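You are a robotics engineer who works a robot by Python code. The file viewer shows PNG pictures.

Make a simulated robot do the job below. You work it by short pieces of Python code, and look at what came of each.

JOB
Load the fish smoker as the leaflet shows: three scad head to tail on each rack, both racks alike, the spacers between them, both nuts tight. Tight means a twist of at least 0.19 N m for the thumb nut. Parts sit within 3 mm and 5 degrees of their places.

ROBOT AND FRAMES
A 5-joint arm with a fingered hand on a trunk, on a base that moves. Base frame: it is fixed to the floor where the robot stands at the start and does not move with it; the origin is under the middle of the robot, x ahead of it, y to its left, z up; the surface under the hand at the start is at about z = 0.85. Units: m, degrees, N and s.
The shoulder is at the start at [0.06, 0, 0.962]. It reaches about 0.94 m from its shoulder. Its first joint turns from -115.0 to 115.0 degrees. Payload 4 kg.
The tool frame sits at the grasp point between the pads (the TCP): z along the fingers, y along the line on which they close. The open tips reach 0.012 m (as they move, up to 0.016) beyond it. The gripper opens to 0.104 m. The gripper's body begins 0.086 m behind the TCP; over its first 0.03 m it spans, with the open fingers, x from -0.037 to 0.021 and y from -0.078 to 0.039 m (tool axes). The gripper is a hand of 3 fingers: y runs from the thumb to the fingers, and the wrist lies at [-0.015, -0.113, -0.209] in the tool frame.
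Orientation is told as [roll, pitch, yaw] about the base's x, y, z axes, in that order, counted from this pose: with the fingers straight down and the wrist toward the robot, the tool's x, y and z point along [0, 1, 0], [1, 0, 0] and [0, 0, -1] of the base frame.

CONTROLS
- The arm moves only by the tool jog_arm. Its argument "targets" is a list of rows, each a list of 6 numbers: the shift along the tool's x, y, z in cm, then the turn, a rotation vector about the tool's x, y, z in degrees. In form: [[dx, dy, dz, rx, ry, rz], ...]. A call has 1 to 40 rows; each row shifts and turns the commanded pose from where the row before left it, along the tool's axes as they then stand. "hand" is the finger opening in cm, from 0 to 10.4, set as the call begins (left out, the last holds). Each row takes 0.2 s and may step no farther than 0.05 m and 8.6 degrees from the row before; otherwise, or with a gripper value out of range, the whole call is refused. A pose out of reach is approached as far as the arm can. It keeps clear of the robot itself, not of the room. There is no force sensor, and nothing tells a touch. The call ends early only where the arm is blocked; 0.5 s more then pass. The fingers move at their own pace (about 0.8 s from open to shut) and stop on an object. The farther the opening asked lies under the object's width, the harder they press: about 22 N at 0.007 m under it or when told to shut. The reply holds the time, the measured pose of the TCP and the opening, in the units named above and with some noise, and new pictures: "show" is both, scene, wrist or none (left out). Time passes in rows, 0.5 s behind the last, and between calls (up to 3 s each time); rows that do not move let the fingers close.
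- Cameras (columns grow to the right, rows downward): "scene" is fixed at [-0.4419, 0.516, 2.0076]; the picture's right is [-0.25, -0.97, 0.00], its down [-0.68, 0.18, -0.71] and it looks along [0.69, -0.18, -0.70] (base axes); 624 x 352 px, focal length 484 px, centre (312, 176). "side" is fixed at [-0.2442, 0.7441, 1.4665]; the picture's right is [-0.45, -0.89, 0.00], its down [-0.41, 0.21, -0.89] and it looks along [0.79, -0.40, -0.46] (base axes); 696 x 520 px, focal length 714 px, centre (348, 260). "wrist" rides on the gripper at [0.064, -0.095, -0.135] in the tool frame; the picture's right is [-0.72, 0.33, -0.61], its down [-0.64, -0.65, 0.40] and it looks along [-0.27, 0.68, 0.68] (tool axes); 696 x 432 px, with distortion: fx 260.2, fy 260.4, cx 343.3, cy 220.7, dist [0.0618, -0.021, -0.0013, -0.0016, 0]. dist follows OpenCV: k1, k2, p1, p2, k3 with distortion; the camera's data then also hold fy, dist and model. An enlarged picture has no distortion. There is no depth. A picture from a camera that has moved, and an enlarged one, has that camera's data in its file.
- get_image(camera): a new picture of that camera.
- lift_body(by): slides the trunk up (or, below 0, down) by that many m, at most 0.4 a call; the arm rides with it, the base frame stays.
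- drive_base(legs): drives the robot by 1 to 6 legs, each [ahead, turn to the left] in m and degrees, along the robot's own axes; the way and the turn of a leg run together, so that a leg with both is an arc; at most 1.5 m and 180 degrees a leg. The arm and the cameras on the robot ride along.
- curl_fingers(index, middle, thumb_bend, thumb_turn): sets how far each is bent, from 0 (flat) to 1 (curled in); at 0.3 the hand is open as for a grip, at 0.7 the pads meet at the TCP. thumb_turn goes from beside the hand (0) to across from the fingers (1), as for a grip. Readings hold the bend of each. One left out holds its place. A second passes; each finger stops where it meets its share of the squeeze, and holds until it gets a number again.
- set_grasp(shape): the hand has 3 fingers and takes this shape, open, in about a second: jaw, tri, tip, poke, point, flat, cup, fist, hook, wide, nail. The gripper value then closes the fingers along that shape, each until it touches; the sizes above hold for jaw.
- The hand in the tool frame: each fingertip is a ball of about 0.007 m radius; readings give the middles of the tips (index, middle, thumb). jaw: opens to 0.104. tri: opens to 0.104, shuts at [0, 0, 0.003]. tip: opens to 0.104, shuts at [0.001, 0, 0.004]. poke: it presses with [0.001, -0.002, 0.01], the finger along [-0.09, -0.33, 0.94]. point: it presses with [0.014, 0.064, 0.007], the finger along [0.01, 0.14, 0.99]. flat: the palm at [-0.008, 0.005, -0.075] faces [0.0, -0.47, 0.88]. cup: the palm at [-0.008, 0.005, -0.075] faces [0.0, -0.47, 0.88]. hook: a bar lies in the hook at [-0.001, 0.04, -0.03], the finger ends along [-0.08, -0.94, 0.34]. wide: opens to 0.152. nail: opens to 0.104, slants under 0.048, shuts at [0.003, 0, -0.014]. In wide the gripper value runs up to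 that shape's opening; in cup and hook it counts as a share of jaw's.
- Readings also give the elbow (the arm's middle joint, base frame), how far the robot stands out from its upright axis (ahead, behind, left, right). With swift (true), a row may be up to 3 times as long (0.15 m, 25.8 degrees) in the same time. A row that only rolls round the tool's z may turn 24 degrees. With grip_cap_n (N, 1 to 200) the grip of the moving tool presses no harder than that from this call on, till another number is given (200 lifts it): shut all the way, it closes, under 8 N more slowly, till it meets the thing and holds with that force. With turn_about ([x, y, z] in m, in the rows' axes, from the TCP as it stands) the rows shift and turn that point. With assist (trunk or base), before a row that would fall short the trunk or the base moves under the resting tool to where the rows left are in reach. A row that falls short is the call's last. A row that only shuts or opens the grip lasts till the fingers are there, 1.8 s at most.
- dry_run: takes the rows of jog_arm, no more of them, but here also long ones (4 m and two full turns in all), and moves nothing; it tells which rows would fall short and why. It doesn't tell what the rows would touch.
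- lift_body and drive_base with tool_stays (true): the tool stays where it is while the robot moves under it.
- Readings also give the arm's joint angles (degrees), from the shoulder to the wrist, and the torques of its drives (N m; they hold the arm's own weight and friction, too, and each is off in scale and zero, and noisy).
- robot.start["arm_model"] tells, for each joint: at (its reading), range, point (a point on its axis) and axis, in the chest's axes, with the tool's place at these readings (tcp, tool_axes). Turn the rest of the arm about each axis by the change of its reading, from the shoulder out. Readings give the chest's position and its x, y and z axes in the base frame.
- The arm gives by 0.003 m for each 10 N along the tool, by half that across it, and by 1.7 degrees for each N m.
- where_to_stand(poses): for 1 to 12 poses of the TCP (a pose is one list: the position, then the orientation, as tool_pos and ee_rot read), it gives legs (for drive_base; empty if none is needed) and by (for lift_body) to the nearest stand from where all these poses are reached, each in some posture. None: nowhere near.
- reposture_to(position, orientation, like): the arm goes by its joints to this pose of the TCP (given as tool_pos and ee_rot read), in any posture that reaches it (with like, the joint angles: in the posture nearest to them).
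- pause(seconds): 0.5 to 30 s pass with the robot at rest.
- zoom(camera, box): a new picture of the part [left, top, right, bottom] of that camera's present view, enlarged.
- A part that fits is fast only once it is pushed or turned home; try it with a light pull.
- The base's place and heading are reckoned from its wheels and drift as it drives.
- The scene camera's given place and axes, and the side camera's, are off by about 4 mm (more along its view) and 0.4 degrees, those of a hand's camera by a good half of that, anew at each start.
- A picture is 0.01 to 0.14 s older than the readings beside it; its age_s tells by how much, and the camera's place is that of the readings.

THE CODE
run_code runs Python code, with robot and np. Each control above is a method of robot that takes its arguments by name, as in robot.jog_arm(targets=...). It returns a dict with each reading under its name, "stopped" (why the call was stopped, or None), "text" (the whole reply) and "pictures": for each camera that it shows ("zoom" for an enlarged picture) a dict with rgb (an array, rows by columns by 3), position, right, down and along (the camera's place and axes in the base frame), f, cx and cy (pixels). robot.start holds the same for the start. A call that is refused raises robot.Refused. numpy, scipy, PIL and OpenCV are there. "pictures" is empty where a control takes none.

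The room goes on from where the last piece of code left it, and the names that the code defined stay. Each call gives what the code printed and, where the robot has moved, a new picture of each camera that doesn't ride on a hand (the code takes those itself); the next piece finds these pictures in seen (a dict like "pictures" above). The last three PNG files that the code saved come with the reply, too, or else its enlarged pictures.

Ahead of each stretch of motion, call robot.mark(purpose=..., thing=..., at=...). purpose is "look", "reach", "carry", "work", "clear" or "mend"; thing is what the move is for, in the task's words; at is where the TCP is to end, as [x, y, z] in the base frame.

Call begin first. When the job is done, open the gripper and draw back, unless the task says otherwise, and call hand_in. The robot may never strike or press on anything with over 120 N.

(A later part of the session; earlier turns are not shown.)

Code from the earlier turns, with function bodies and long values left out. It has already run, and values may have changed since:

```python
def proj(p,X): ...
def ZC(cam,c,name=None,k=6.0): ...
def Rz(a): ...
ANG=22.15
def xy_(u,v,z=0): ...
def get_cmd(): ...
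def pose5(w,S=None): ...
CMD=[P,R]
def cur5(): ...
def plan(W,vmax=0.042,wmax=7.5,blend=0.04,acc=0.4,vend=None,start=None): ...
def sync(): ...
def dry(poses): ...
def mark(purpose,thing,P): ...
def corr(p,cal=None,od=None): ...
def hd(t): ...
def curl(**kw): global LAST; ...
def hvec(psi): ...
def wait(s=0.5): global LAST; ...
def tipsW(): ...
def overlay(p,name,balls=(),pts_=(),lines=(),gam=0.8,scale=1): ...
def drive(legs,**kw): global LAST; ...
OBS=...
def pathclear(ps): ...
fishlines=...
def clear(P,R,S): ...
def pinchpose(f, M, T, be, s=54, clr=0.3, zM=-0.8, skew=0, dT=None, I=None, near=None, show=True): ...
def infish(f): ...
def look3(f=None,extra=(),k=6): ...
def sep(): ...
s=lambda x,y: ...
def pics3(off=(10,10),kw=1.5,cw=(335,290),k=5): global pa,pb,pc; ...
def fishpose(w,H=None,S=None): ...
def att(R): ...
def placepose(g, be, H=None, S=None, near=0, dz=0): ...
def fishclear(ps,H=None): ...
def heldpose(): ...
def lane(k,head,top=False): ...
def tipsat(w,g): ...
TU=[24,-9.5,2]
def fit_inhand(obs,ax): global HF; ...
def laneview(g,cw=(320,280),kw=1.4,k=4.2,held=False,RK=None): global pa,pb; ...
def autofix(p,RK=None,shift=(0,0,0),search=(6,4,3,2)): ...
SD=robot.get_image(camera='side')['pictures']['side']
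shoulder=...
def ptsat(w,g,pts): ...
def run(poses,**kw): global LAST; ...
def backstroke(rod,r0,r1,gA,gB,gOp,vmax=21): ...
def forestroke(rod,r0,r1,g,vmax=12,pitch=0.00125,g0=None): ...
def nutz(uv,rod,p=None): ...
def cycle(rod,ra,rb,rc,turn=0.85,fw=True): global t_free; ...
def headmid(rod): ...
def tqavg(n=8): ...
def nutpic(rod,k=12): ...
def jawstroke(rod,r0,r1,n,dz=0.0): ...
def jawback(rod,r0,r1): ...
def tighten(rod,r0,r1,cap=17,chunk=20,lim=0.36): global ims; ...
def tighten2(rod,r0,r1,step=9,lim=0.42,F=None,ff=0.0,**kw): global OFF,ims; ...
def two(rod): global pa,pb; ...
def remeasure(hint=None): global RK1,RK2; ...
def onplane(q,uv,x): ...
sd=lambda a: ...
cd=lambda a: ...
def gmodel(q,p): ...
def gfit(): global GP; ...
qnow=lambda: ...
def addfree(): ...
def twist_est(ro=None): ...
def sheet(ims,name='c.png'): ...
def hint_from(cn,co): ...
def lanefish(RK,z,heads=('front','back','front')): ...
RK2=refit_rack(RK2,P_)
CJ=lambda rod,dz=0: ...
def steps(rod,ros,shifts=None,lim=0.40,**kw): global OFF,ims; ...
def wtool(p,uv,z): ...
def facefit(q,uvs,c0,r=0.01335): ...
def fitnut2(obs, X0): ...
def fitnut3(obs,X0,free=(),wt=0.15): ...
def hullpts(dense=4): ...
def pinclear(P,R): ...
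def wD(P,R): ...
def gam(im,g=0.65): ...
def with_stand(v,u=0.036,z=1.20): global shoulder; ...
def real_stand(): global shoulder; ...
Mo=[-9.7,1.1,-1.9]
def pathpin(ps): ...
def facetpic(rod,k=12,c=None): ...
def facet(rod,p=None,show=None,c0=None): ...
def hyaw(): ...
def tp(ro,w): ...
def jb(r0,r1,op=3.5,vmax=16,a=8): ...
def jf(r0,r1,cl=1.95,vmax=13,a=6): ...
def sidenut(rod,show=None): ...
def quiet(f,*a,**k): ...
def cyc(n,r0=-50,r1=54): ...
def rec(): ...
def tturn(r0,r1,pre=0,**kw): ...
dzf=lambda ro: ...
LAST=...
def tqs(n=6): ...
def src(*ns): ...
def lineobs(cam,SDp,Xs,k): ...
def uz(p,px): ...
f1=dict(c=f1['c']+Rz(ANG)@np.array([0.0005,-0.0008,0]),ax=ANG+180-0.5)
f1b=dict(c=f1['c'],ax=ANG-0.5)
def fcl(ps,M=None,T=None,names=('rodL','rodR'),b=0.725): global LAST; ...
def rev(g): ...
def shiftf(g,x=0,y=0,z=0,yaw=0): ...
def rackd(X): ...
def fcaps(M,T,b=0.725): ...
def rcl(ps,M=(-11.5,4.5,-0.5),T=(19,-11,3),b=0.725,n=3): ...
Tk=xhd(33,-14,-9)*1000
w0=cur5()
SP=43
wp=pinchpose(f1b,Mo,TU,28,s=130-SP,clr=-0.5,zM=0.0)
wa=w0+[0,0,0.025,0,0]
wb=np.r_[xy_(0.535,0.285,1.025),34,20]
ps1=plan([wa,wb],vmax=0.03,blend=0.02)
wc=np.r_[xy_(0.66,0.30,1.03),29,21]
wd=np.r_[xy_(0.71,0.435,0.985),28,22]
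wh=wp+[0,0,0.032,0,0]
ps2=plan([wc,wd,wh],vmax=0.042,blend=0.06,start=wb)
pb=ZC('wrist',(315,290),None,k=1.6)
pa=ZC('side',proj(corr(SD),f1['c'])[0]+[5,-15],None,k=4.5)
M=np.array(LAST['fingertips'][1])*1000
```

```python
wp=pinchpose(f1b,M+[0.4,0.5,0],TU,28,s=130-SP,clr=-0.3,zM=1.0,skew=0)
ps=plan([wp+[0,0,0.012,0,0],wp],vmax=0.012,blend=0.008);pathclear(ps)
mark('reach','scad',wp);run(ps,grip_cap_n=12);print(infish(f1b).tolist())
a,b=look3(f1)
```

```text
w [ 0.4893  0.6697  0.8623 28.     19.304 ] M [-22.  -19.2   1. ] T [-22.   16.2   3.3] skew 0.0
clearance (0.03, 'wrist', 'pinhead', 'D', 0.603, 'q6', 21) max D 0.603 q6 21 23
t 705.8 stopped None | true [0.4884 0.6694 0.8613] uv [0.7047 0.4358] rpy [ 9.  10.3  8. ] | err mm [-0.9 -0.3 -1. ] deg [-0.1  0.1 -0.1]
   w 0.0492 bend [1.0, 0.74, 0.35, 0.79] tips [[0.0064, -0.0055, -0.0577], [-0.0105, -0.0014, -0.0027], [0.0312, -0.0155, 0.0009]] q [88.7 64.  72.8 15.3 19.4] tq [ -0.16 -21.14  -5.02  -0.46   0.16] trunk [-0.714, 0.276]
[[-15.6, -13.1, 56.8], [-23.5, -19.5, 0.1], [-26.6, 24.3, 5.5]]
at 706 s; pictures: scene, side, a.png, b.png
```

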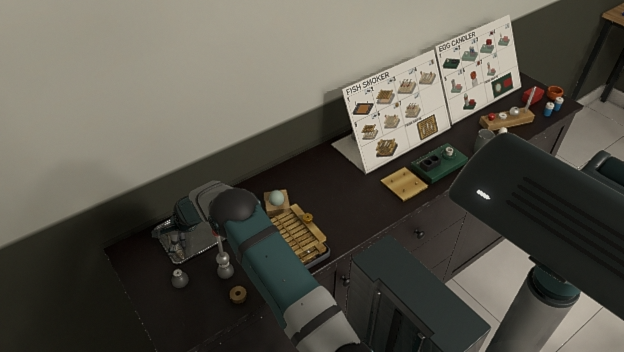

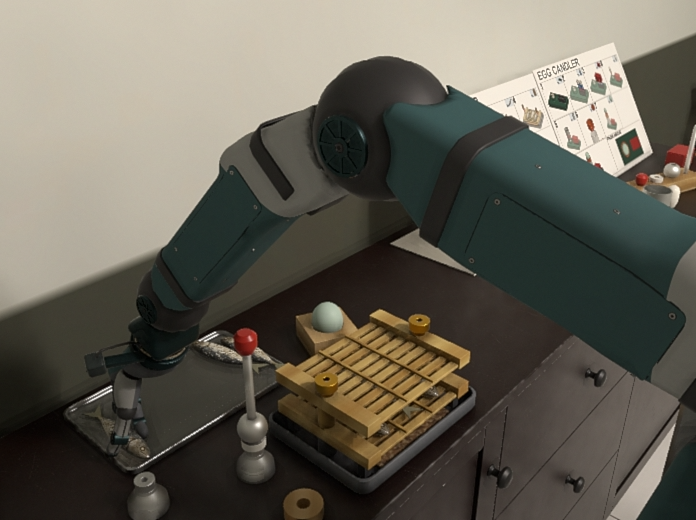

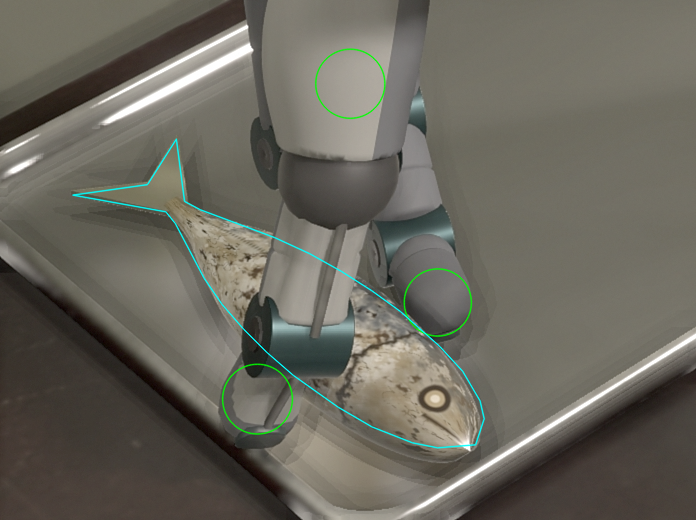

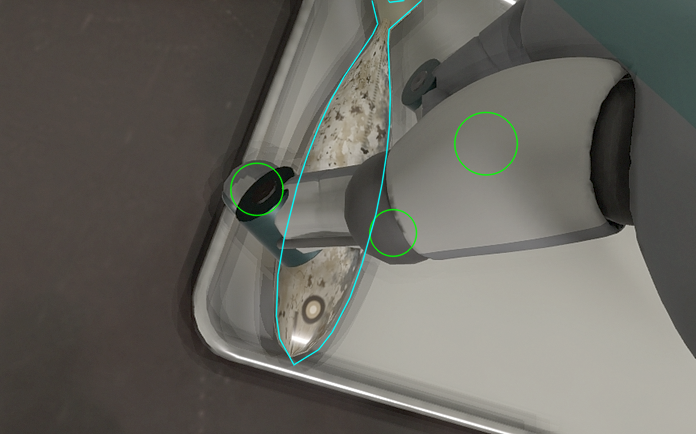

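```python
curl(thumb_bend=0.70,thumb_turn=0.915);sep();wait(0.5);sep();print(infish(f1b).tolist())
a,b=look3(f1)
```

```text
bend [1.0, 0.73, 0.69, 0.92] w 0.0476 stopped None tips [[0.0064, -0.0055, -0.0577], [-0.0126, 0.0022, -0.0025], [0.0179, -0.0141, 0.003]]
   x,h,d [[6.4, 30.3, -49.4], [-12.6, 3.3, -0.7], [17.9, -13.1, -6.1]]
   sep 35.0 tips [[6.4, -5.5, -57.7], [-12.6, 2.2, -2.5], [17.9, -14.1, 3.0]] tq [  0.29 -18.    -4.5   -0.15  -0.03]
t 707.5 bend [1.0, 0.73, 0.69, 0.92] x,h,d [[6.4, 30.3, -49.4], [-12.6, 3.3, -0.7], [17.5, -12.3, -5.4]]
   sep 34.2 tips [[6.4, -5.5, -57.7], [-12.6, 2.2, -2.5], [17.5, -13.1, 3.1]] tq [  0.18 -18.06  -4.57  -0.19   0.02]
[[-15.1, -13.8, 59.4], [-20.0, -22.8, 1.5], [-27.5, 10.5, 3.5]]
at 708 s; pictures: scene, side, a.png, b.png
```

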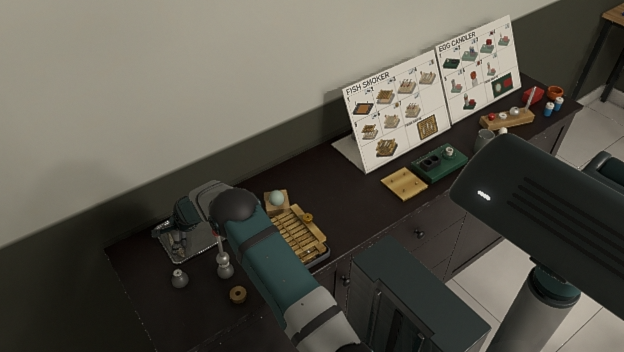

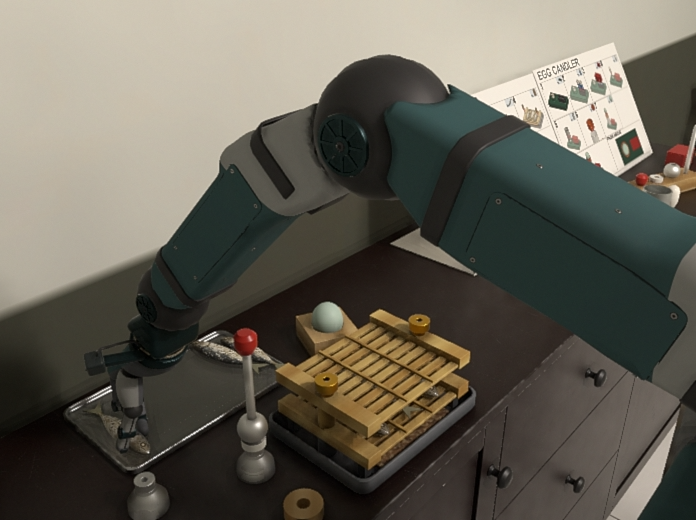

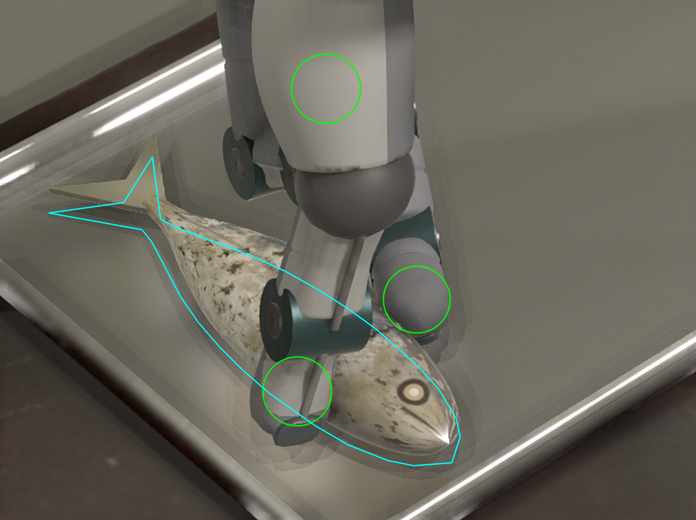

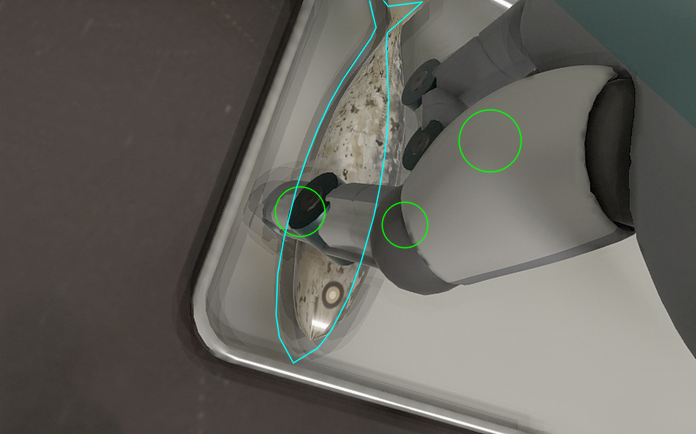

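```python
w0=cur5();wl=w0+[0,0,0.045,0,0]
ps=plan([wl],vmax=0.014,acc=0.3);mark('carry','scad',lane(1,'front',True)['c']);run(ps);sep()
pics3(off=(5,12),kw=1.35,cw=(325,270),k=5)
```

```text
t 709.3 stopped None | true [0.489  0.6696 0.9064] uv [0.7054 0.4358] rpy [ 9.1 10.3  8. ] | err mm [-0.3 -0.1 -0.9] deg [ 0.   0.1 -0.1]
   w 0.0461 bend [1.0, 0.73, 0.7, 0.92] tips [[0.0064, -0.0055, -0.0577], [-0.0131, 0.0032, -0.0012], [0.0179, -0.0096, 0.0033]] q [88.7 58.7 74.9 18.5 19.5] tq [  0.11 -20.1   -5.79  -0.37   0.  ] trunk [-0.714, 0.276]
   sep 33.8 tips [[6.4, -5.5, -57.7], [-13.1, 3.2, -1.2], [17.9, -9.6, 3.3]] tq [  0.11 -20.1   -5.79  -0.37   0.  ]
at 709 s; pictures: scene, side, a.png, b.png
```

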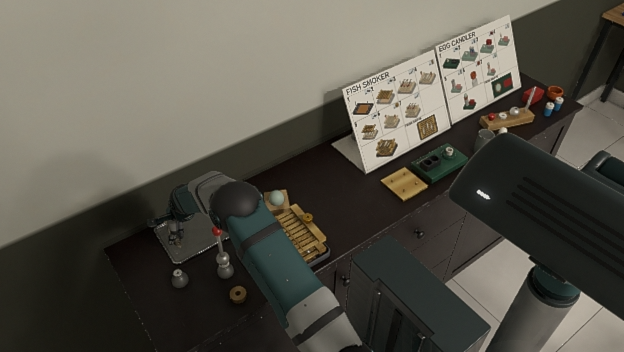

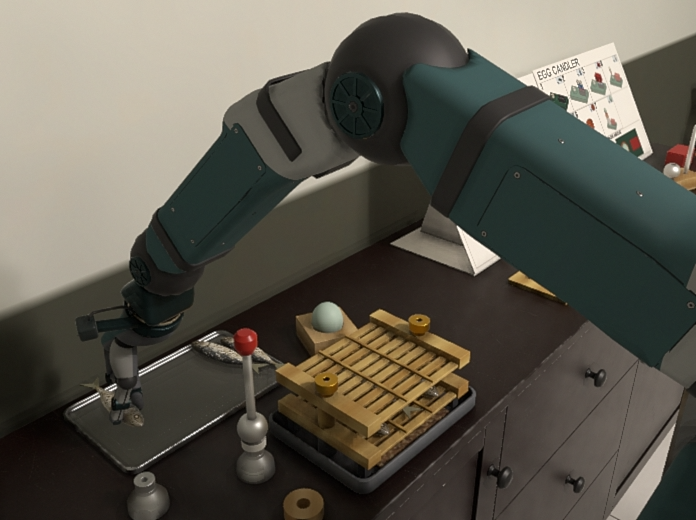

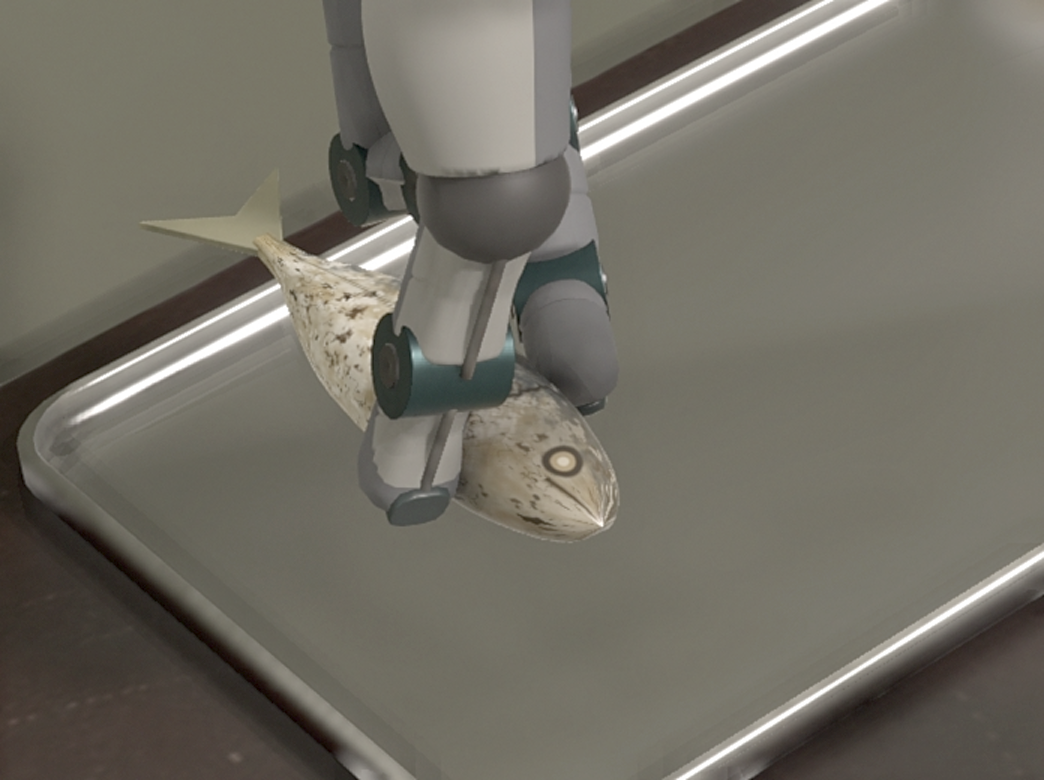

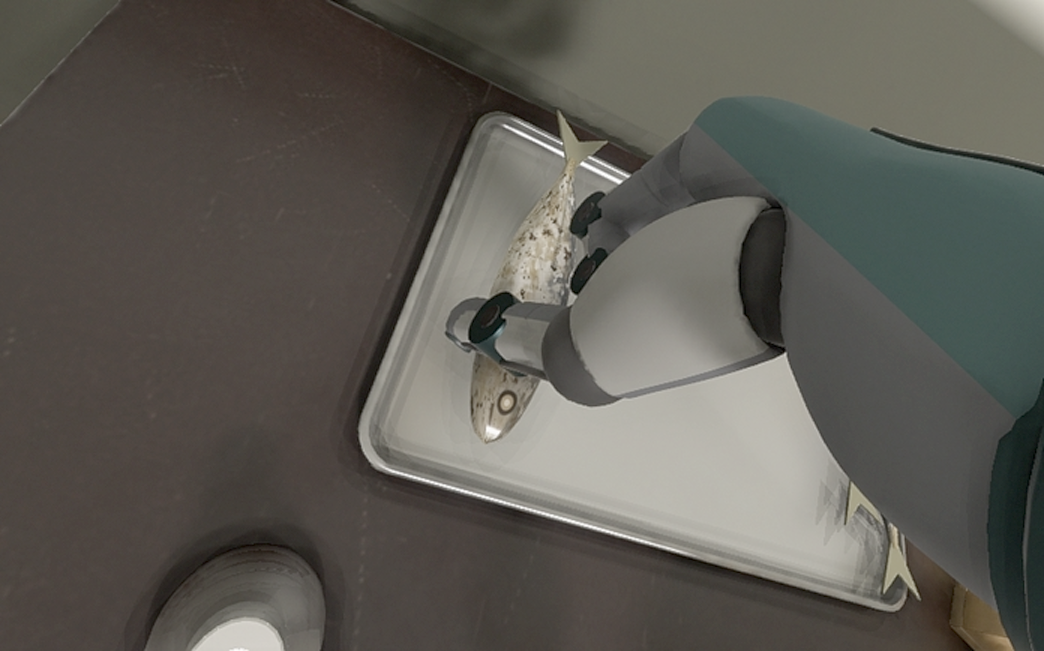

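```python
qa,qb=corr(pa),corr(pb)
obs=[('nose',qa,s(602,524)),('tl',qa,s(277,169)),('tr',qa,s(139,224)),('notch',qa,s(236,215)),('nose',qb,s(487,442)),('tl',qb,s(608,142)),('tr',qb,s(558,109)),('notch',qb,s(578,141))]
fit_inhand(obs,ANG+180)
t,R=heldpose();print('tips in fish',((tipsW()-t)@R*1000).round(1).tolist());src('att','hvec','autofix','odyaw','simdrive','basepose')
PS=0.027
g=lane(1,'front',True)
for v in (0.17,0.19,0.21):
    with_stand(v,u=0.029)
    for be in (24,28,32):
        w=placepose(g,be,near=25,dz=0.004);t,R=fishpose(w);print(v,be,w.round(4),(att(R)-[ANG,0,0]).round(1),tipsat(w,rev(g))[1:].tolist())
real_stand()
```

```text
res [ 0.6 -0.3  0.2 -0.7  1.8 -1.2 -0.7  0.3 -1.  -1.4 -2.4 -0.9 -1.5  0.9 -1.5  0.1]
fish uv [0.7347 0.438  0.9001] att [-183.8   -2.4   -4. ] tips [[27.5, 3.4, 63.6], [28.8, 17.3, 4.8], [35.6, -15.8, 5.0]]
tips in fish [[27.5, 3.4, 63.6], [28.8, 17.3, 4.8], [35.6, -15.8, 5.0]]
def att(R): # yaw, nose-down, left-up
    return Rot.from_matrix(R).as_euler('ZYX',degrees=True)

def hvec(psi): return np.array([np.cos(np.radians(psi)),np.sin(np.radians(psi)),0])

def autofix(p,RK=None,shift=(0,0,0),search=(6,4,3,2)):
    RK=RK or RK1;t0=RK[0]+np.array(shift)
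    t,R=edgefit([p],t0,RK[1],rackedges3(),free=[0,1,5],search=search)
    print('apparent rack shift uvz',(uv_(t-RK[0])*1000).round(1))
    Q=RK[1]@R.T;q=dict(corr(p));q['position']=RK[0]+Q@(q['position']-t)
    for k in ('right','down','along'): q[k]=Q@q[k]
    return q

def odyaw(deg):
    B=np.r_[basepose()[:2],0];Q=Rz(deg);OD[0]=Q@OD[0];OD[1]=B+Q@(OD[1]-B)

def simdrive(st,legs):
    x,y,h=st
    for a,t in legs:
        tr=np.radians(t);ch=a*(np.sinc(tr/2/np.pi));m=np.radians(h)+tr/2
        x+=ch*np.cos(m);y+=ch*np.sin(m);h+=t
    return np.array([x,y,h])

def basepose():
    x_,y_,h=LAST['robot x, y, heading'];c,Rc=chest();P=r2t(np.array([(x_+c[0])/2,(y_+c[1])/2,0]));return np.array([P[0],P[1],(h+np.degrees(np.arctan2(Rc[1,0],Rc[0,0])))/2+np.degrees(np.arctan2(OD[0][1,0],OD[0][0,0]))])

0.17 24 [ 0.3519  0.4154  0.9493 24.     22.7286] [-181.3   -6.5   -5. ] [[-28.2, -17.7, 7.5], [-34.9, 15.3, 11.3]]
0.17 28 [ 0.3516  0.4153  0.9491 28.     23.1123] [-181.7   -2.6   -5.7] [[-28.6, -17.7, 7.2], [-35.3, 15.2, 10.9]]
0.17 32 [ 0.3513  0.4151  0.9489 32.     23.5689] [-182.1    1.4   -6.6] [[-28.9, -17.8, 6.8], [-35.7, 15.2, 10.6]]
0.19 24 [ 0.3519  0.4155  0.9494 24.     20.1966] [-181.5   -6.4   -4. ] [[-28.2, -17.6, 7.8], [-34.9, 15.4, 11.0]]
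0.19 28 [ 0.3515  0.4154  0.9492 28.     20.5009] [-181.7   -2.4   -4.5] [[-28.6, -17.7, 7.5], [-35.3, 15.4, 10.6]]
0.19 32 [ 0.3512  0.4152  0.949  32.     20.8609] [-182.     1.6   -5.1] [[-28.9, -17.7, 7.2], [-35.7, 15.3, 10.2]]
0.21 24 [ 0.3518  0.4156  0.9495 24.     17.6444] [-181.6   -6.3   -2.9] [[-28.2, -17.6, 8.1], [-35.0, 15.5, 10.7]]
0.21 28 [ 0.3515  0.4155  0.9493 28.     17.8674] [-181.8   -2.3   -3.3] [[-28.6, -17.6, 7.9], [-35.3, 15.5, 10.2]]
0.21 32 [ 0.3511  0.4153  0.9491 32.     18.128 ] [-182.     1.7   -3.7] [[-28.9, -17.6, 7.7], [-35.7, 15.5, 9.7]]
at 709 s; pictures: none, as the robot has not moved
```

```python
P_=remeasure();print(RK2[0],att(RK2[1]));g=lane(1,'front',True);PS=0.032
for be in (28,30):
    w=placepose(g,be,near=5,dz=0.003);t,R=fishpose(w);print(be,w.round(4),(att(R)-[ANG,0,0]).round(1),tipsat(w,rev(g))[1:].tolist())
    tt=np.array(LAST['fingertips'])*1000;print(rcl([pose5(w)],M=tt[1],T=tt[2]),rcl([pose5(w)],M=tt[1],T=Tk))
wq=placepose(g,30,near=5,dz=0.003);wh=wq+[0,0,0.03,0,0]
W=[np.r_[xy_(0.705,0.425,0.99),28,18],np.r_[xy_(0.655,0.285,1.025),29,8],np.r_[xy_(0.50,0.25,1.02),30,wq[4]],wh]
ps=plan(W,vmax=0.036,blend=0.06,acc=0.3);pathclear(ps);fishclear(ps);dry(ps)
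```

```text
edges 265 median 0.48 t [0.3942 0.3824 0.9258] yaw,far-down,left-up [19.93  0.    0.  ]
  rodL moved mm [-0.07  0.12]  rodR moved mm [-0.96 -0.21]
[0.3942 0.3824 0.9258] [19.9274  0.      0.    ]
28 [ 0.3509  0.4166  0.9487 28.     -5.0379] [-182.7   -3.4    7.4] [[-28.5, -16.6, 9.8], [-35.2, 16.4, 6.1]]
[('Tball', 'rail', np.float64(3.0)), ('Mball', 'div', np.float64(9.9)), ('Ttip', 'rail', np.float64(10.3))] [('Tball', 'rail', np.float64(-0.4)), ('Ttip', 'rail', np.float64(9.6)), ('Mball', 'div', np.float64(9.9))]
30 [ 0.3507  0.4166  0.9488 30.     -5.302 ] [-182.4   -1.5    8. ] [[-28.7, -16.5, 10.1], [-35.4, 16.4, 5.8]]
[('Tball', 'rail', np.float64(2.9)), ('Ttip', 'rail', np.float64(9.9)), ('Mball', 'div', np.float64(10.2))] [('Tball', 'rail', np.float64(-1.0)), ('Ttip', 'rail', np.float64(8.8)), ('Mball', 'div', np.float64(10.2))]
clearance (0.055, 'flange', 'pinhead', 'D', 0.596, 'q6', 25) max D 0.596 q6 5 30
fish clearance (np.float64(0.01183651500498603), 'rodL', np.float64(0.9606)) lowest 0.895
15 rows: every row is in reach
at 709 s; pictures: scene, side, 1640_zoom.png, 1641_zoom.png, 1642_zoom.png
```

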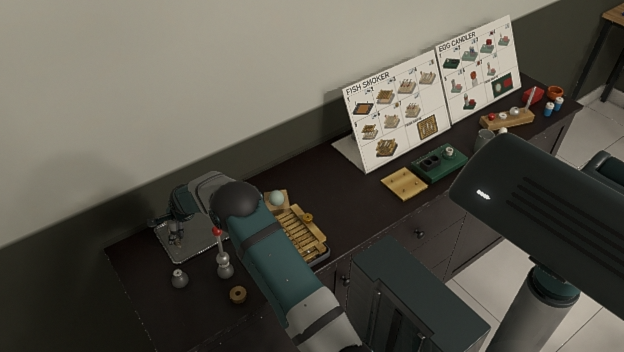

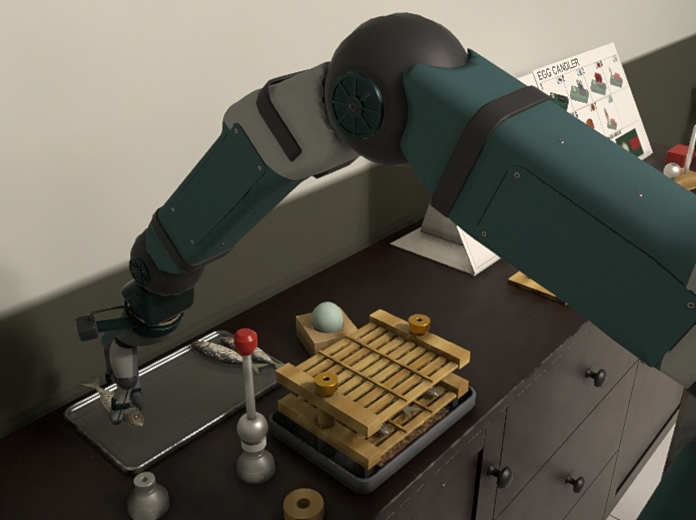

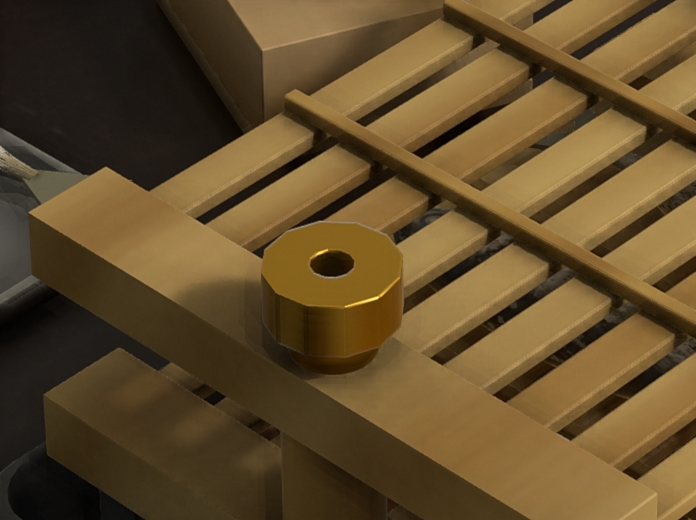

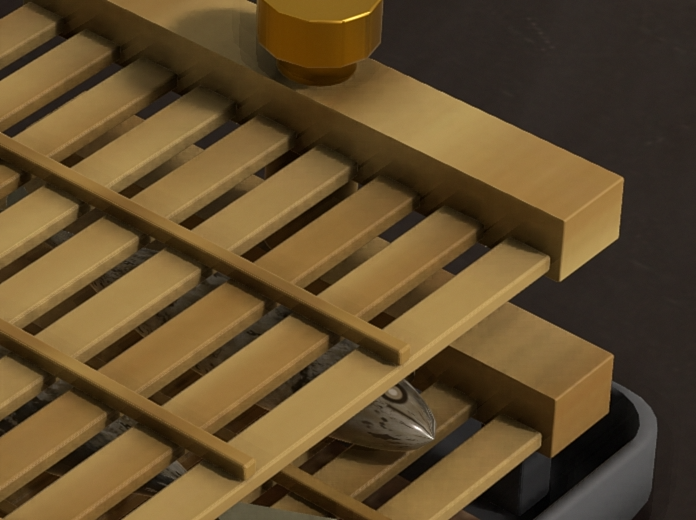

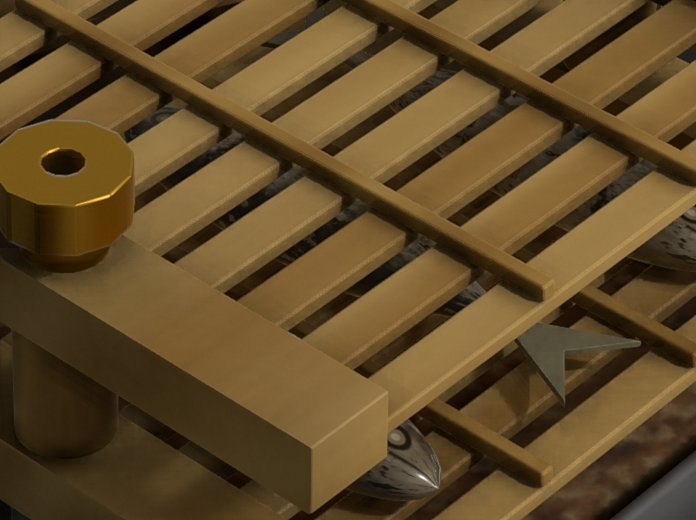

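```python
w1=np.r_[xy_(0.675,0.40,1.015),29,17]
ps=plan([np.r_[xy_(0.703,0.432,0.97),28,19],w1],vmax=0.03,blend=0.04,acc=0.3);pathclear(ps);fishclear(ps)
P1,R1=ps[-1];S0=shoulder()
print([clear(P1+d*hvec(ANG+90),R1,S0+d*hvec(ANG+90))[:3] for d in (-0.02,-0.04,-0.06,-0.09,-0.123)]);fishclear([(P1+d*hvec(ANG+90),R1) for d in np.linspace(0,-0.123,9)])
if dry(ps):
    mark('carry','scad',g['c']);run(ps);sep()
    if np.linalg.norm(np.diff(LAST['fingertips'],axis=0)[1])>0.031:
        drive([[-0.123,0]]);sep()
pics3(off=(5,12),kw=1.35,cw=(325,270),k=5)
```

```text
clearance (0.054, 'flange', 'pinhead', 'D', 0.596, 'q6', 25) max D 0.596 q6 25 29
fish clearance (np.float64(0.06886984381041934), 'pinhead', np.float64(0.9979)) lowest 0.8941
[(0.078, 'thumb', 'pinhead'), (0.075, 'thumb', 'pinhead'), (0.076, 'thumb', 'pinhead'), (0.083, 'thumb', 'pinhead'), (0.099, 'thumb', 'pinhead')]
fish clearance (np.float64(0.06128211009980858), 'pinhead', np.float64(0.9979)) lowest 0.9979
7 rows: every row is in reach
t 711.1 stopped None | true [0.4743 0.6264 1.0167] uv [0.6755 0.4014] rpy [8.2 9.1 7.2] | err mm [-0.1  1.5  1.7] deg [-0.1  0.1  0.2]
   w 0.0467 bend [1.0, 0.73, 0.7, 0.92] tips [[0.0064, -0.0055, -0.0577], [-0.0131, 0.0032, -0.0012], [0.0179, -0.0096, 0.002]] q [91.6 42.2 86.2 22.7 16.9] tq [  0.45 -17.87  -6.34  -0.36   0.06] trunk [-0.714, 0.276]
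   sep 33.7 tips [[6.4, -5.5, -57.7], [-13.1, 3.2, -1.2], [17.9, -9.6, 2.0]] tq [  0.45 -17.87  -6.34  -0.36   0.06]
stopped None
base uv [0.0299 0.2115] 89.84488880739676
t 712.9 stopped None | true [0.5212 0.5109 1.0147] uv [0.6753 0.2767] rpy [8.2 9.  6.8] | err mm [-0.7 -0.1 -1. ] deg [ 0.  -0.1 -0. ]
   w 0.0467 bend [1.0, 0.73, 0.7, 0.92] tips [[0.0064, -0.0055, -0.0577], [-0.0131, 0.0032, -0.0012], [0.0179, -0.0096, 0.002]] q [91.6 42.4 86.  22.8 16.9] tq [  0.63 -18.19  -6.4   -0.51   0.09] trunk [-0.714, 0.276]
   sep 33.7 tips [[6.4, -5.5, -57.7], [-13.1, 3.2, -1.2], [17.9, -9.6, 2.0]] tq [  0.63 -18.19  -6.4   -0.51   0.09]
at 713 s; pictures: scene, side, a.png, b.png
```

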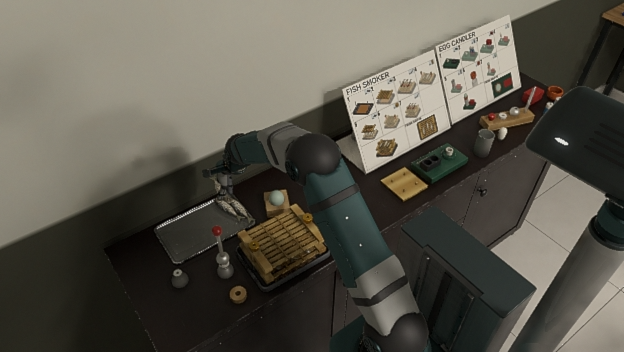

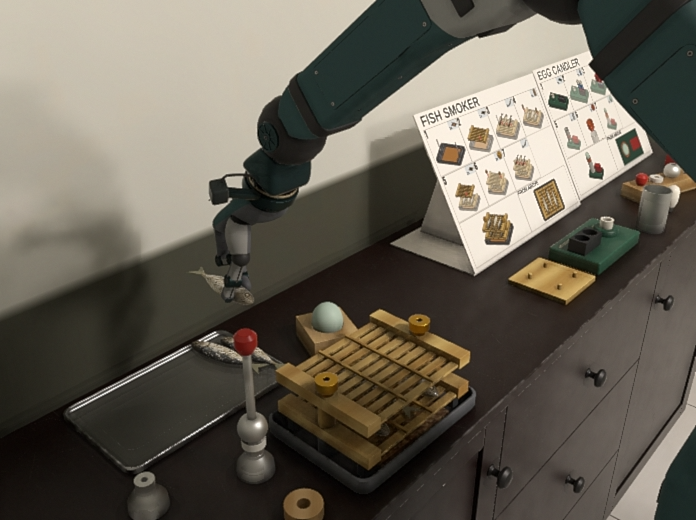

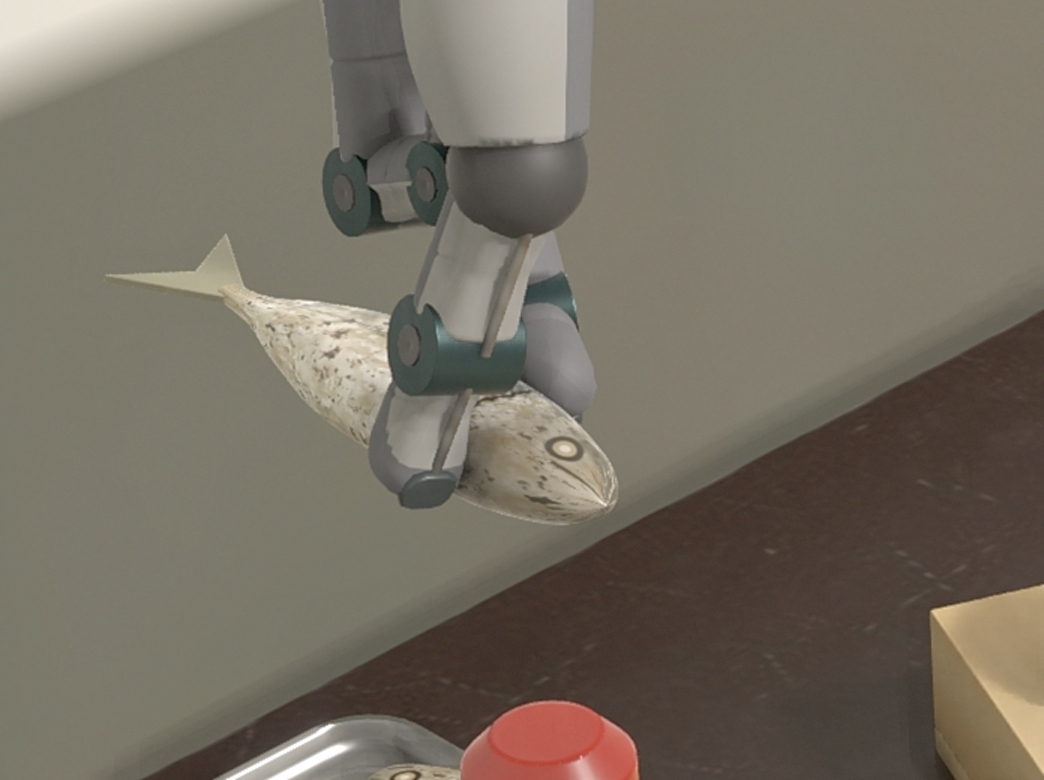

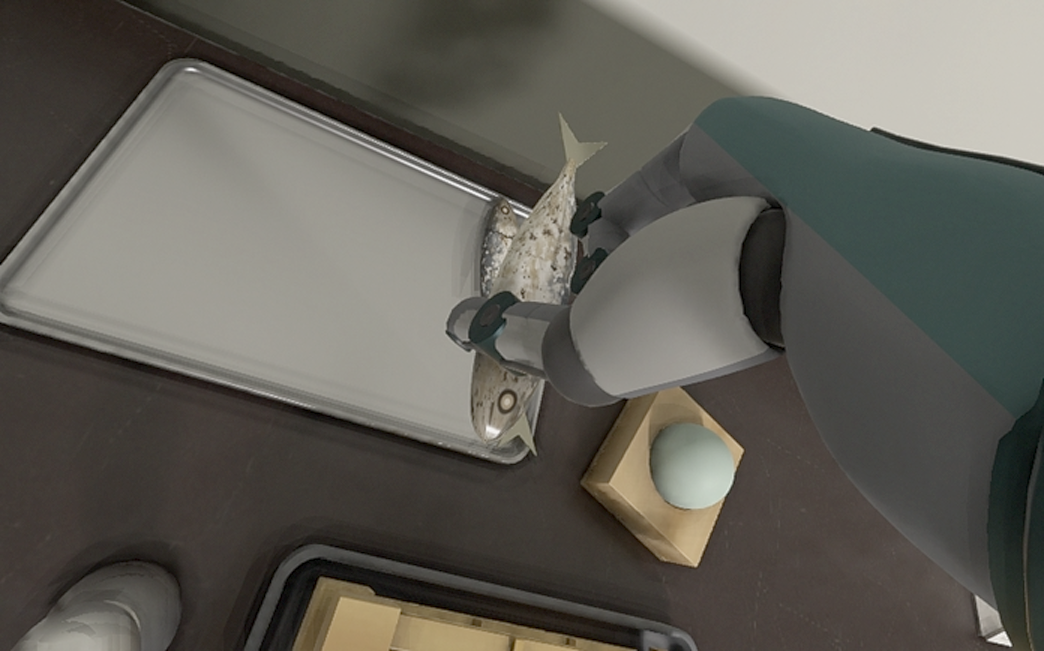

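```python
wq=placepose(g,29.5,near=18,dz=0.002);wh=wq+[0,0,0.026,0,0]
ps=plan([np.r_[wq[:2],1.012,29.5,wq[4]]+np.r_[0.02*hvec(ANG),0,0],wh],vmax=0.034,blend=0.04,acc=0.3);pathclear(ps);fishclear(ps)
if dry(ps):
    mark('carry','scad',wq);run(ps);sep()
laneview(g,held=True,RK=RK2,kw=1.35,cw=(325,270))
```

```text
clearance (0.059, 'thumb', 'rodL', 'D', 0.364, 'q6', 3) max D 0.553 q6 3 28
fish clearance (np.float64(0.010694899862177766), 'rodL', np.float64(0.9569)) lowest 0.9569
10 rows: every row is in reach
t 715.1 stopped None | true [0.3522 0.4159 0.9749] uv [0.483  0.2524] rpy [4.9 8.1 9.2] | err mm [ 1.3 -0.   1.5] deg [-0.1  0.2  0.2]
   w 0.0467 bend [1.0, 0.73, 0.7, 0.92] tips [[0.0064, -0.0055, -0.0577], [-0.0131, 0.0032, -0.0012], [0.0179, -0.0096, 0.002]] q [ 94.8  24.1 129.3  -2.7  10. ] tq [ -0.16 -12.08  -4.18  -0.54   0.1 ] trunk [-0.714, 0.276]
   sep 33.7 tips [[6.4, -5.5, -57.7], [-13.1, 3.2, -1.2], [17.9, -9.6, 2.0]] tq [ -0.16 -12.08  -4.18  -0.54   0.1 ]
at 715 s; pictures: scene, side, a.png, b.png
```

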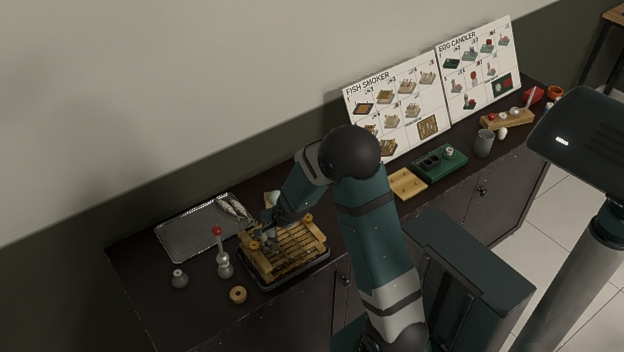

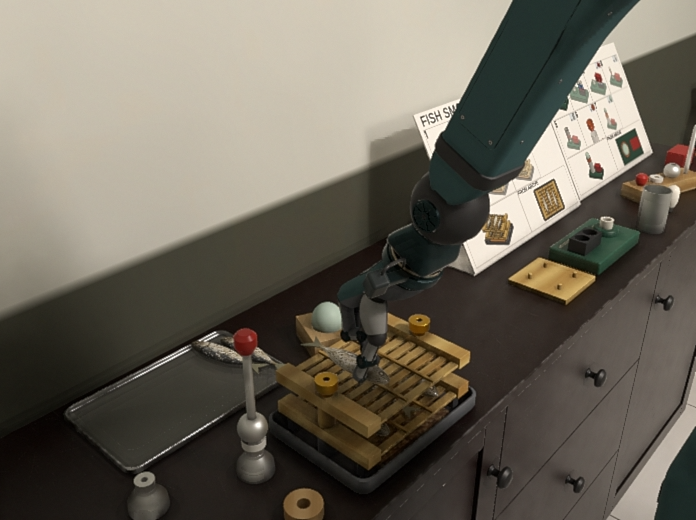

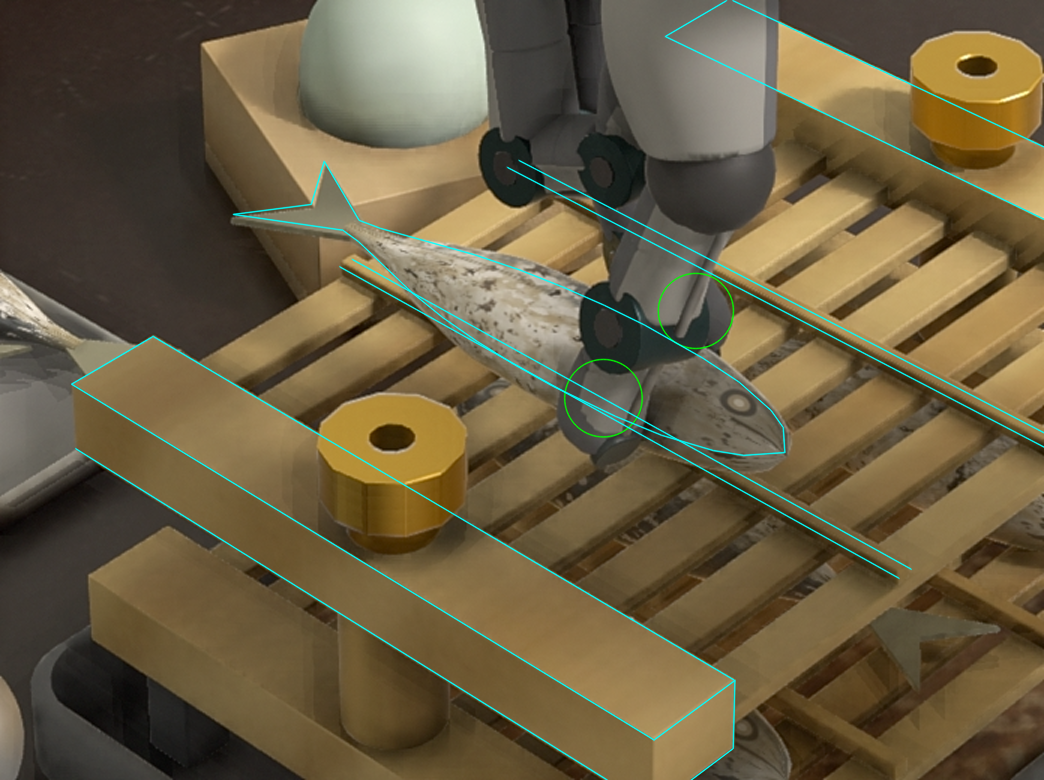

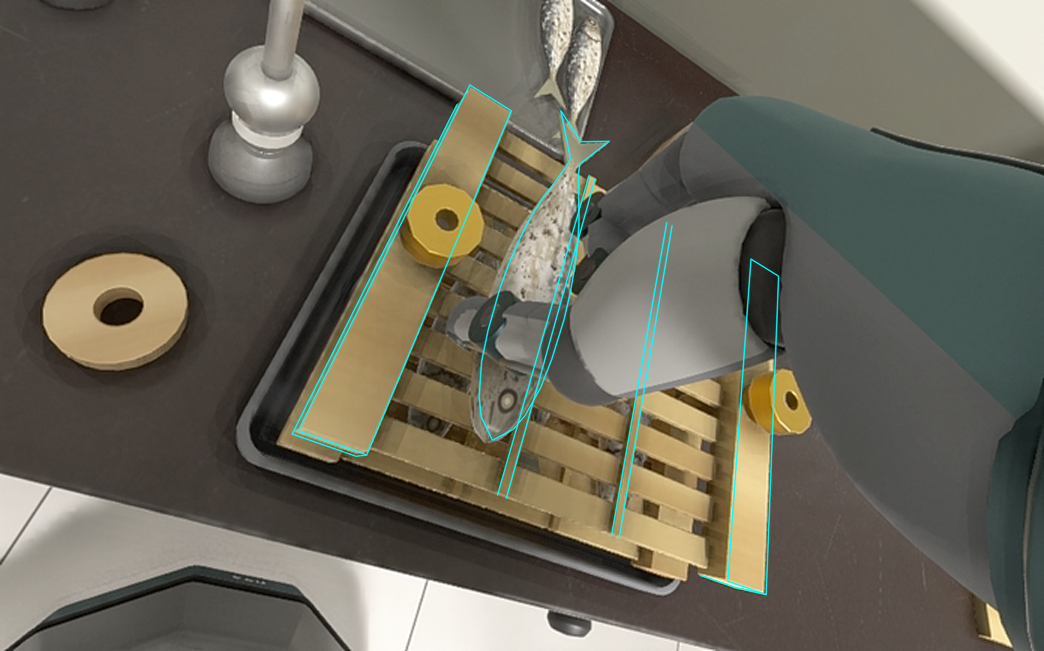

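```python
qa=corr(pa);qb=autofix(pb,RK2)
obs=[('nose',qa,s(787,452)),('tl',qa,s(325,163)),('tr',qa,s(232,221)),('notch',qa,s(312,207)),('nose',qb,s(487,443)),('tl',qb,s(607,143)),('tr',qb,s(559,113)),('notch',qb,s(579,143))]
fit_inhand(obs,ANG+180)
g=lane(1,'front',True)
def target(g,x,y,yaw):  # shift of the pinch point (fish axes, mm) and yaw about it
    pin=g['c']+PS*hvec(g['ax'])+Rz(g['ax'])@np.array([x,y,0])/1000;return dict(c=pin-PS*hvec(g['ax']+yaw),ax=g['ax']+yaw)
gt=target(g,-2.5,2.5,2.5)
for be in (28,29.5,31):
    w=placepose(gt,be,near=10,dz=0.0025);t,R=fishpose(w);print(be,w.round(4),(att(R)-[g['ax'],0,0]).round(1),((t-g['c'])@Rz(g['ax'])*1000).round(1),tipsat(w,rev(g))[1:].tolist())
    tt=np.array(LAST['fingertips'])*1000;print(rcl([pose5(w)],M=tt[1],T=tt[2]),rcl([pose5(w)],M=tt[1],T=Tk))
print((get_cmd()[0]-CMD[0])*1000)
```

```text
edges 182 median 0.47 t [0.3942 0.3835 0.9258] yaw,far-down,left-up [19.69  0.    0.  ]
apparent rack shift uvz [0.3 1.  0. ]
res [ 0.5  0.2  0.5  0.1  2.1 -0.4  0.7  0.6  0.4 -2.4 -0.3 -1.8 -1.4 -1.4 -1.  -1.3]
fish uv [0.5115 0.2554 0.9687] att [-182.    -1.8    2.6] tips [[27.4, 6.0, 63.4], [27.9, 17.7, 4.2], [34.5, -15.2, 6.7]]
28 [ 0.3553  0.4149  0.9478 28.      7.3726] [-357.7   -3.1    3.8] [-2.4  1.2  0.8] [[-24.4, -19.7, 7.6], [-32.3, 13.0, 8.4]]
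[('Mball', 'div', np.float64(6.8)), ('Tball', 'rail', np.float64(7.0)), ('Ttip', 'rail', np.float64(14.7))] [('Tball', 'rail', np.float64(2.1)), ('Mball', 'div', np.float64(6.8)), ('Ttip', 'rail', np.float64(11.8))]
29.5 [ 0.3551  0.4148  0.9479 29.5     7.2684] [-357.6   -1.6    4. ] [-2.5  1.2  1.6] [[-24.5, -19.7, 7.8], [-32.5, 13.0, 8.2]]
[('Tball', 'rail', np.float64(7.0)), ('Mball', 'div', np.float64(7.0)), ('Ttip', 'rail', np.float64(14.5))] [('Tball', 'rail', np.float64(1.9)), ('Mball', 'div', np.float64(7.0)), ('Ttip', 'rail', np.float64(11.4))]
31 [ 0.355   0.4148  0.948  31.      7.1576] [-357.5   -0.1    4.1] [-2.5  1.1  2.4] [[-24.6, -19.7, 7.9], [-32.7, 13.0, 8.1]]
[('Tball', 'rail', np.float64(6.9)), ('Mball', 'div', np.float64(7.2)), ('Ttip', 'rail', np.float64(14.3))] [('Tball', 'rail', np.float64(1.6)), ('Mball', 'div', np.float64(7.2)), ('Ttip', 'rail', np.float64(11.0))]
[ 0.1741 -0.092   0.2419]
at 715 s; pictures: scene, side
```

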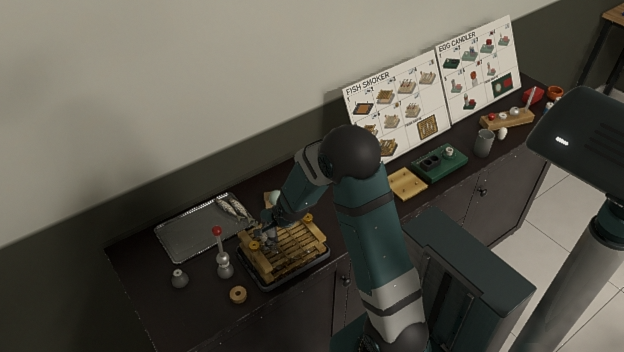

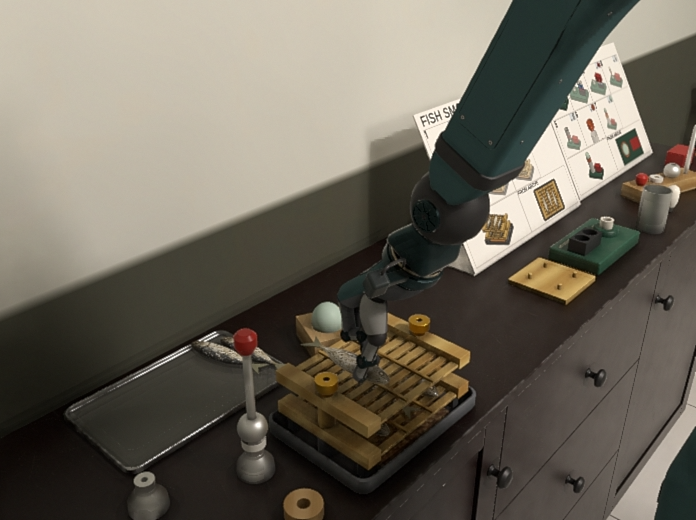

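```python
wq=placepose(gt,30.5,near=8,dz=0.003)
ps=plan([wq+[0,0,0.012,0,0],wq],vmax=0.009,blend=0.008,acc=0.4)
mark('carry','scad',wq);run(ps);sep();t,R=heldpose();print(((t-g['c'])@Rz(g['ax'])*1000).round(1),(att(R)-[g['ax'],0,0]).round(1),infish(rev(g)).tolist())
laneview(g,held=True,RK=RK2,kw=1.35,cw=(325,270))
```

```text
t 716.4 stopped None | true [0.3557 0.4161 0.948 ] uv [0.4863 0.2513] rpy [ 3.7  6.7 11.2] | err mm [ 0.6  1.3 -0.5] deg [ 0.   0.  -0.1]
   w 0.0461 bend [1.0, 0.73, 0.7, 0.92] tips [[0.0064, -0.0055, -0.0577], [-0.0131, 0.0032, -0.0012], [0.0179, -0.0096, 0.002]] q [ 95.   28.5 129.1  -8.1   7.3] tq [  0.14 -12.95  -3.31  -0.55   0.03] trunk [-0.714, 0.276]
   sep 33.7 tips [[6.4, -5.5, -57.7], [-13.1, 3.2, -1.2], [17.9, -9.6, 2.0]] tq [  0.14 -12.95  -3.31  -0.55   0.03]
[-3.5  0.2  2.1] [-357.7   -0.7    4.1] [[-23.1, -2.8, 66.1], [-23.6, -18.7, 7.9], [-31.6, 14.0, 8.2]]
at 716 s; pictures: scene, side, a.png, b.png
```

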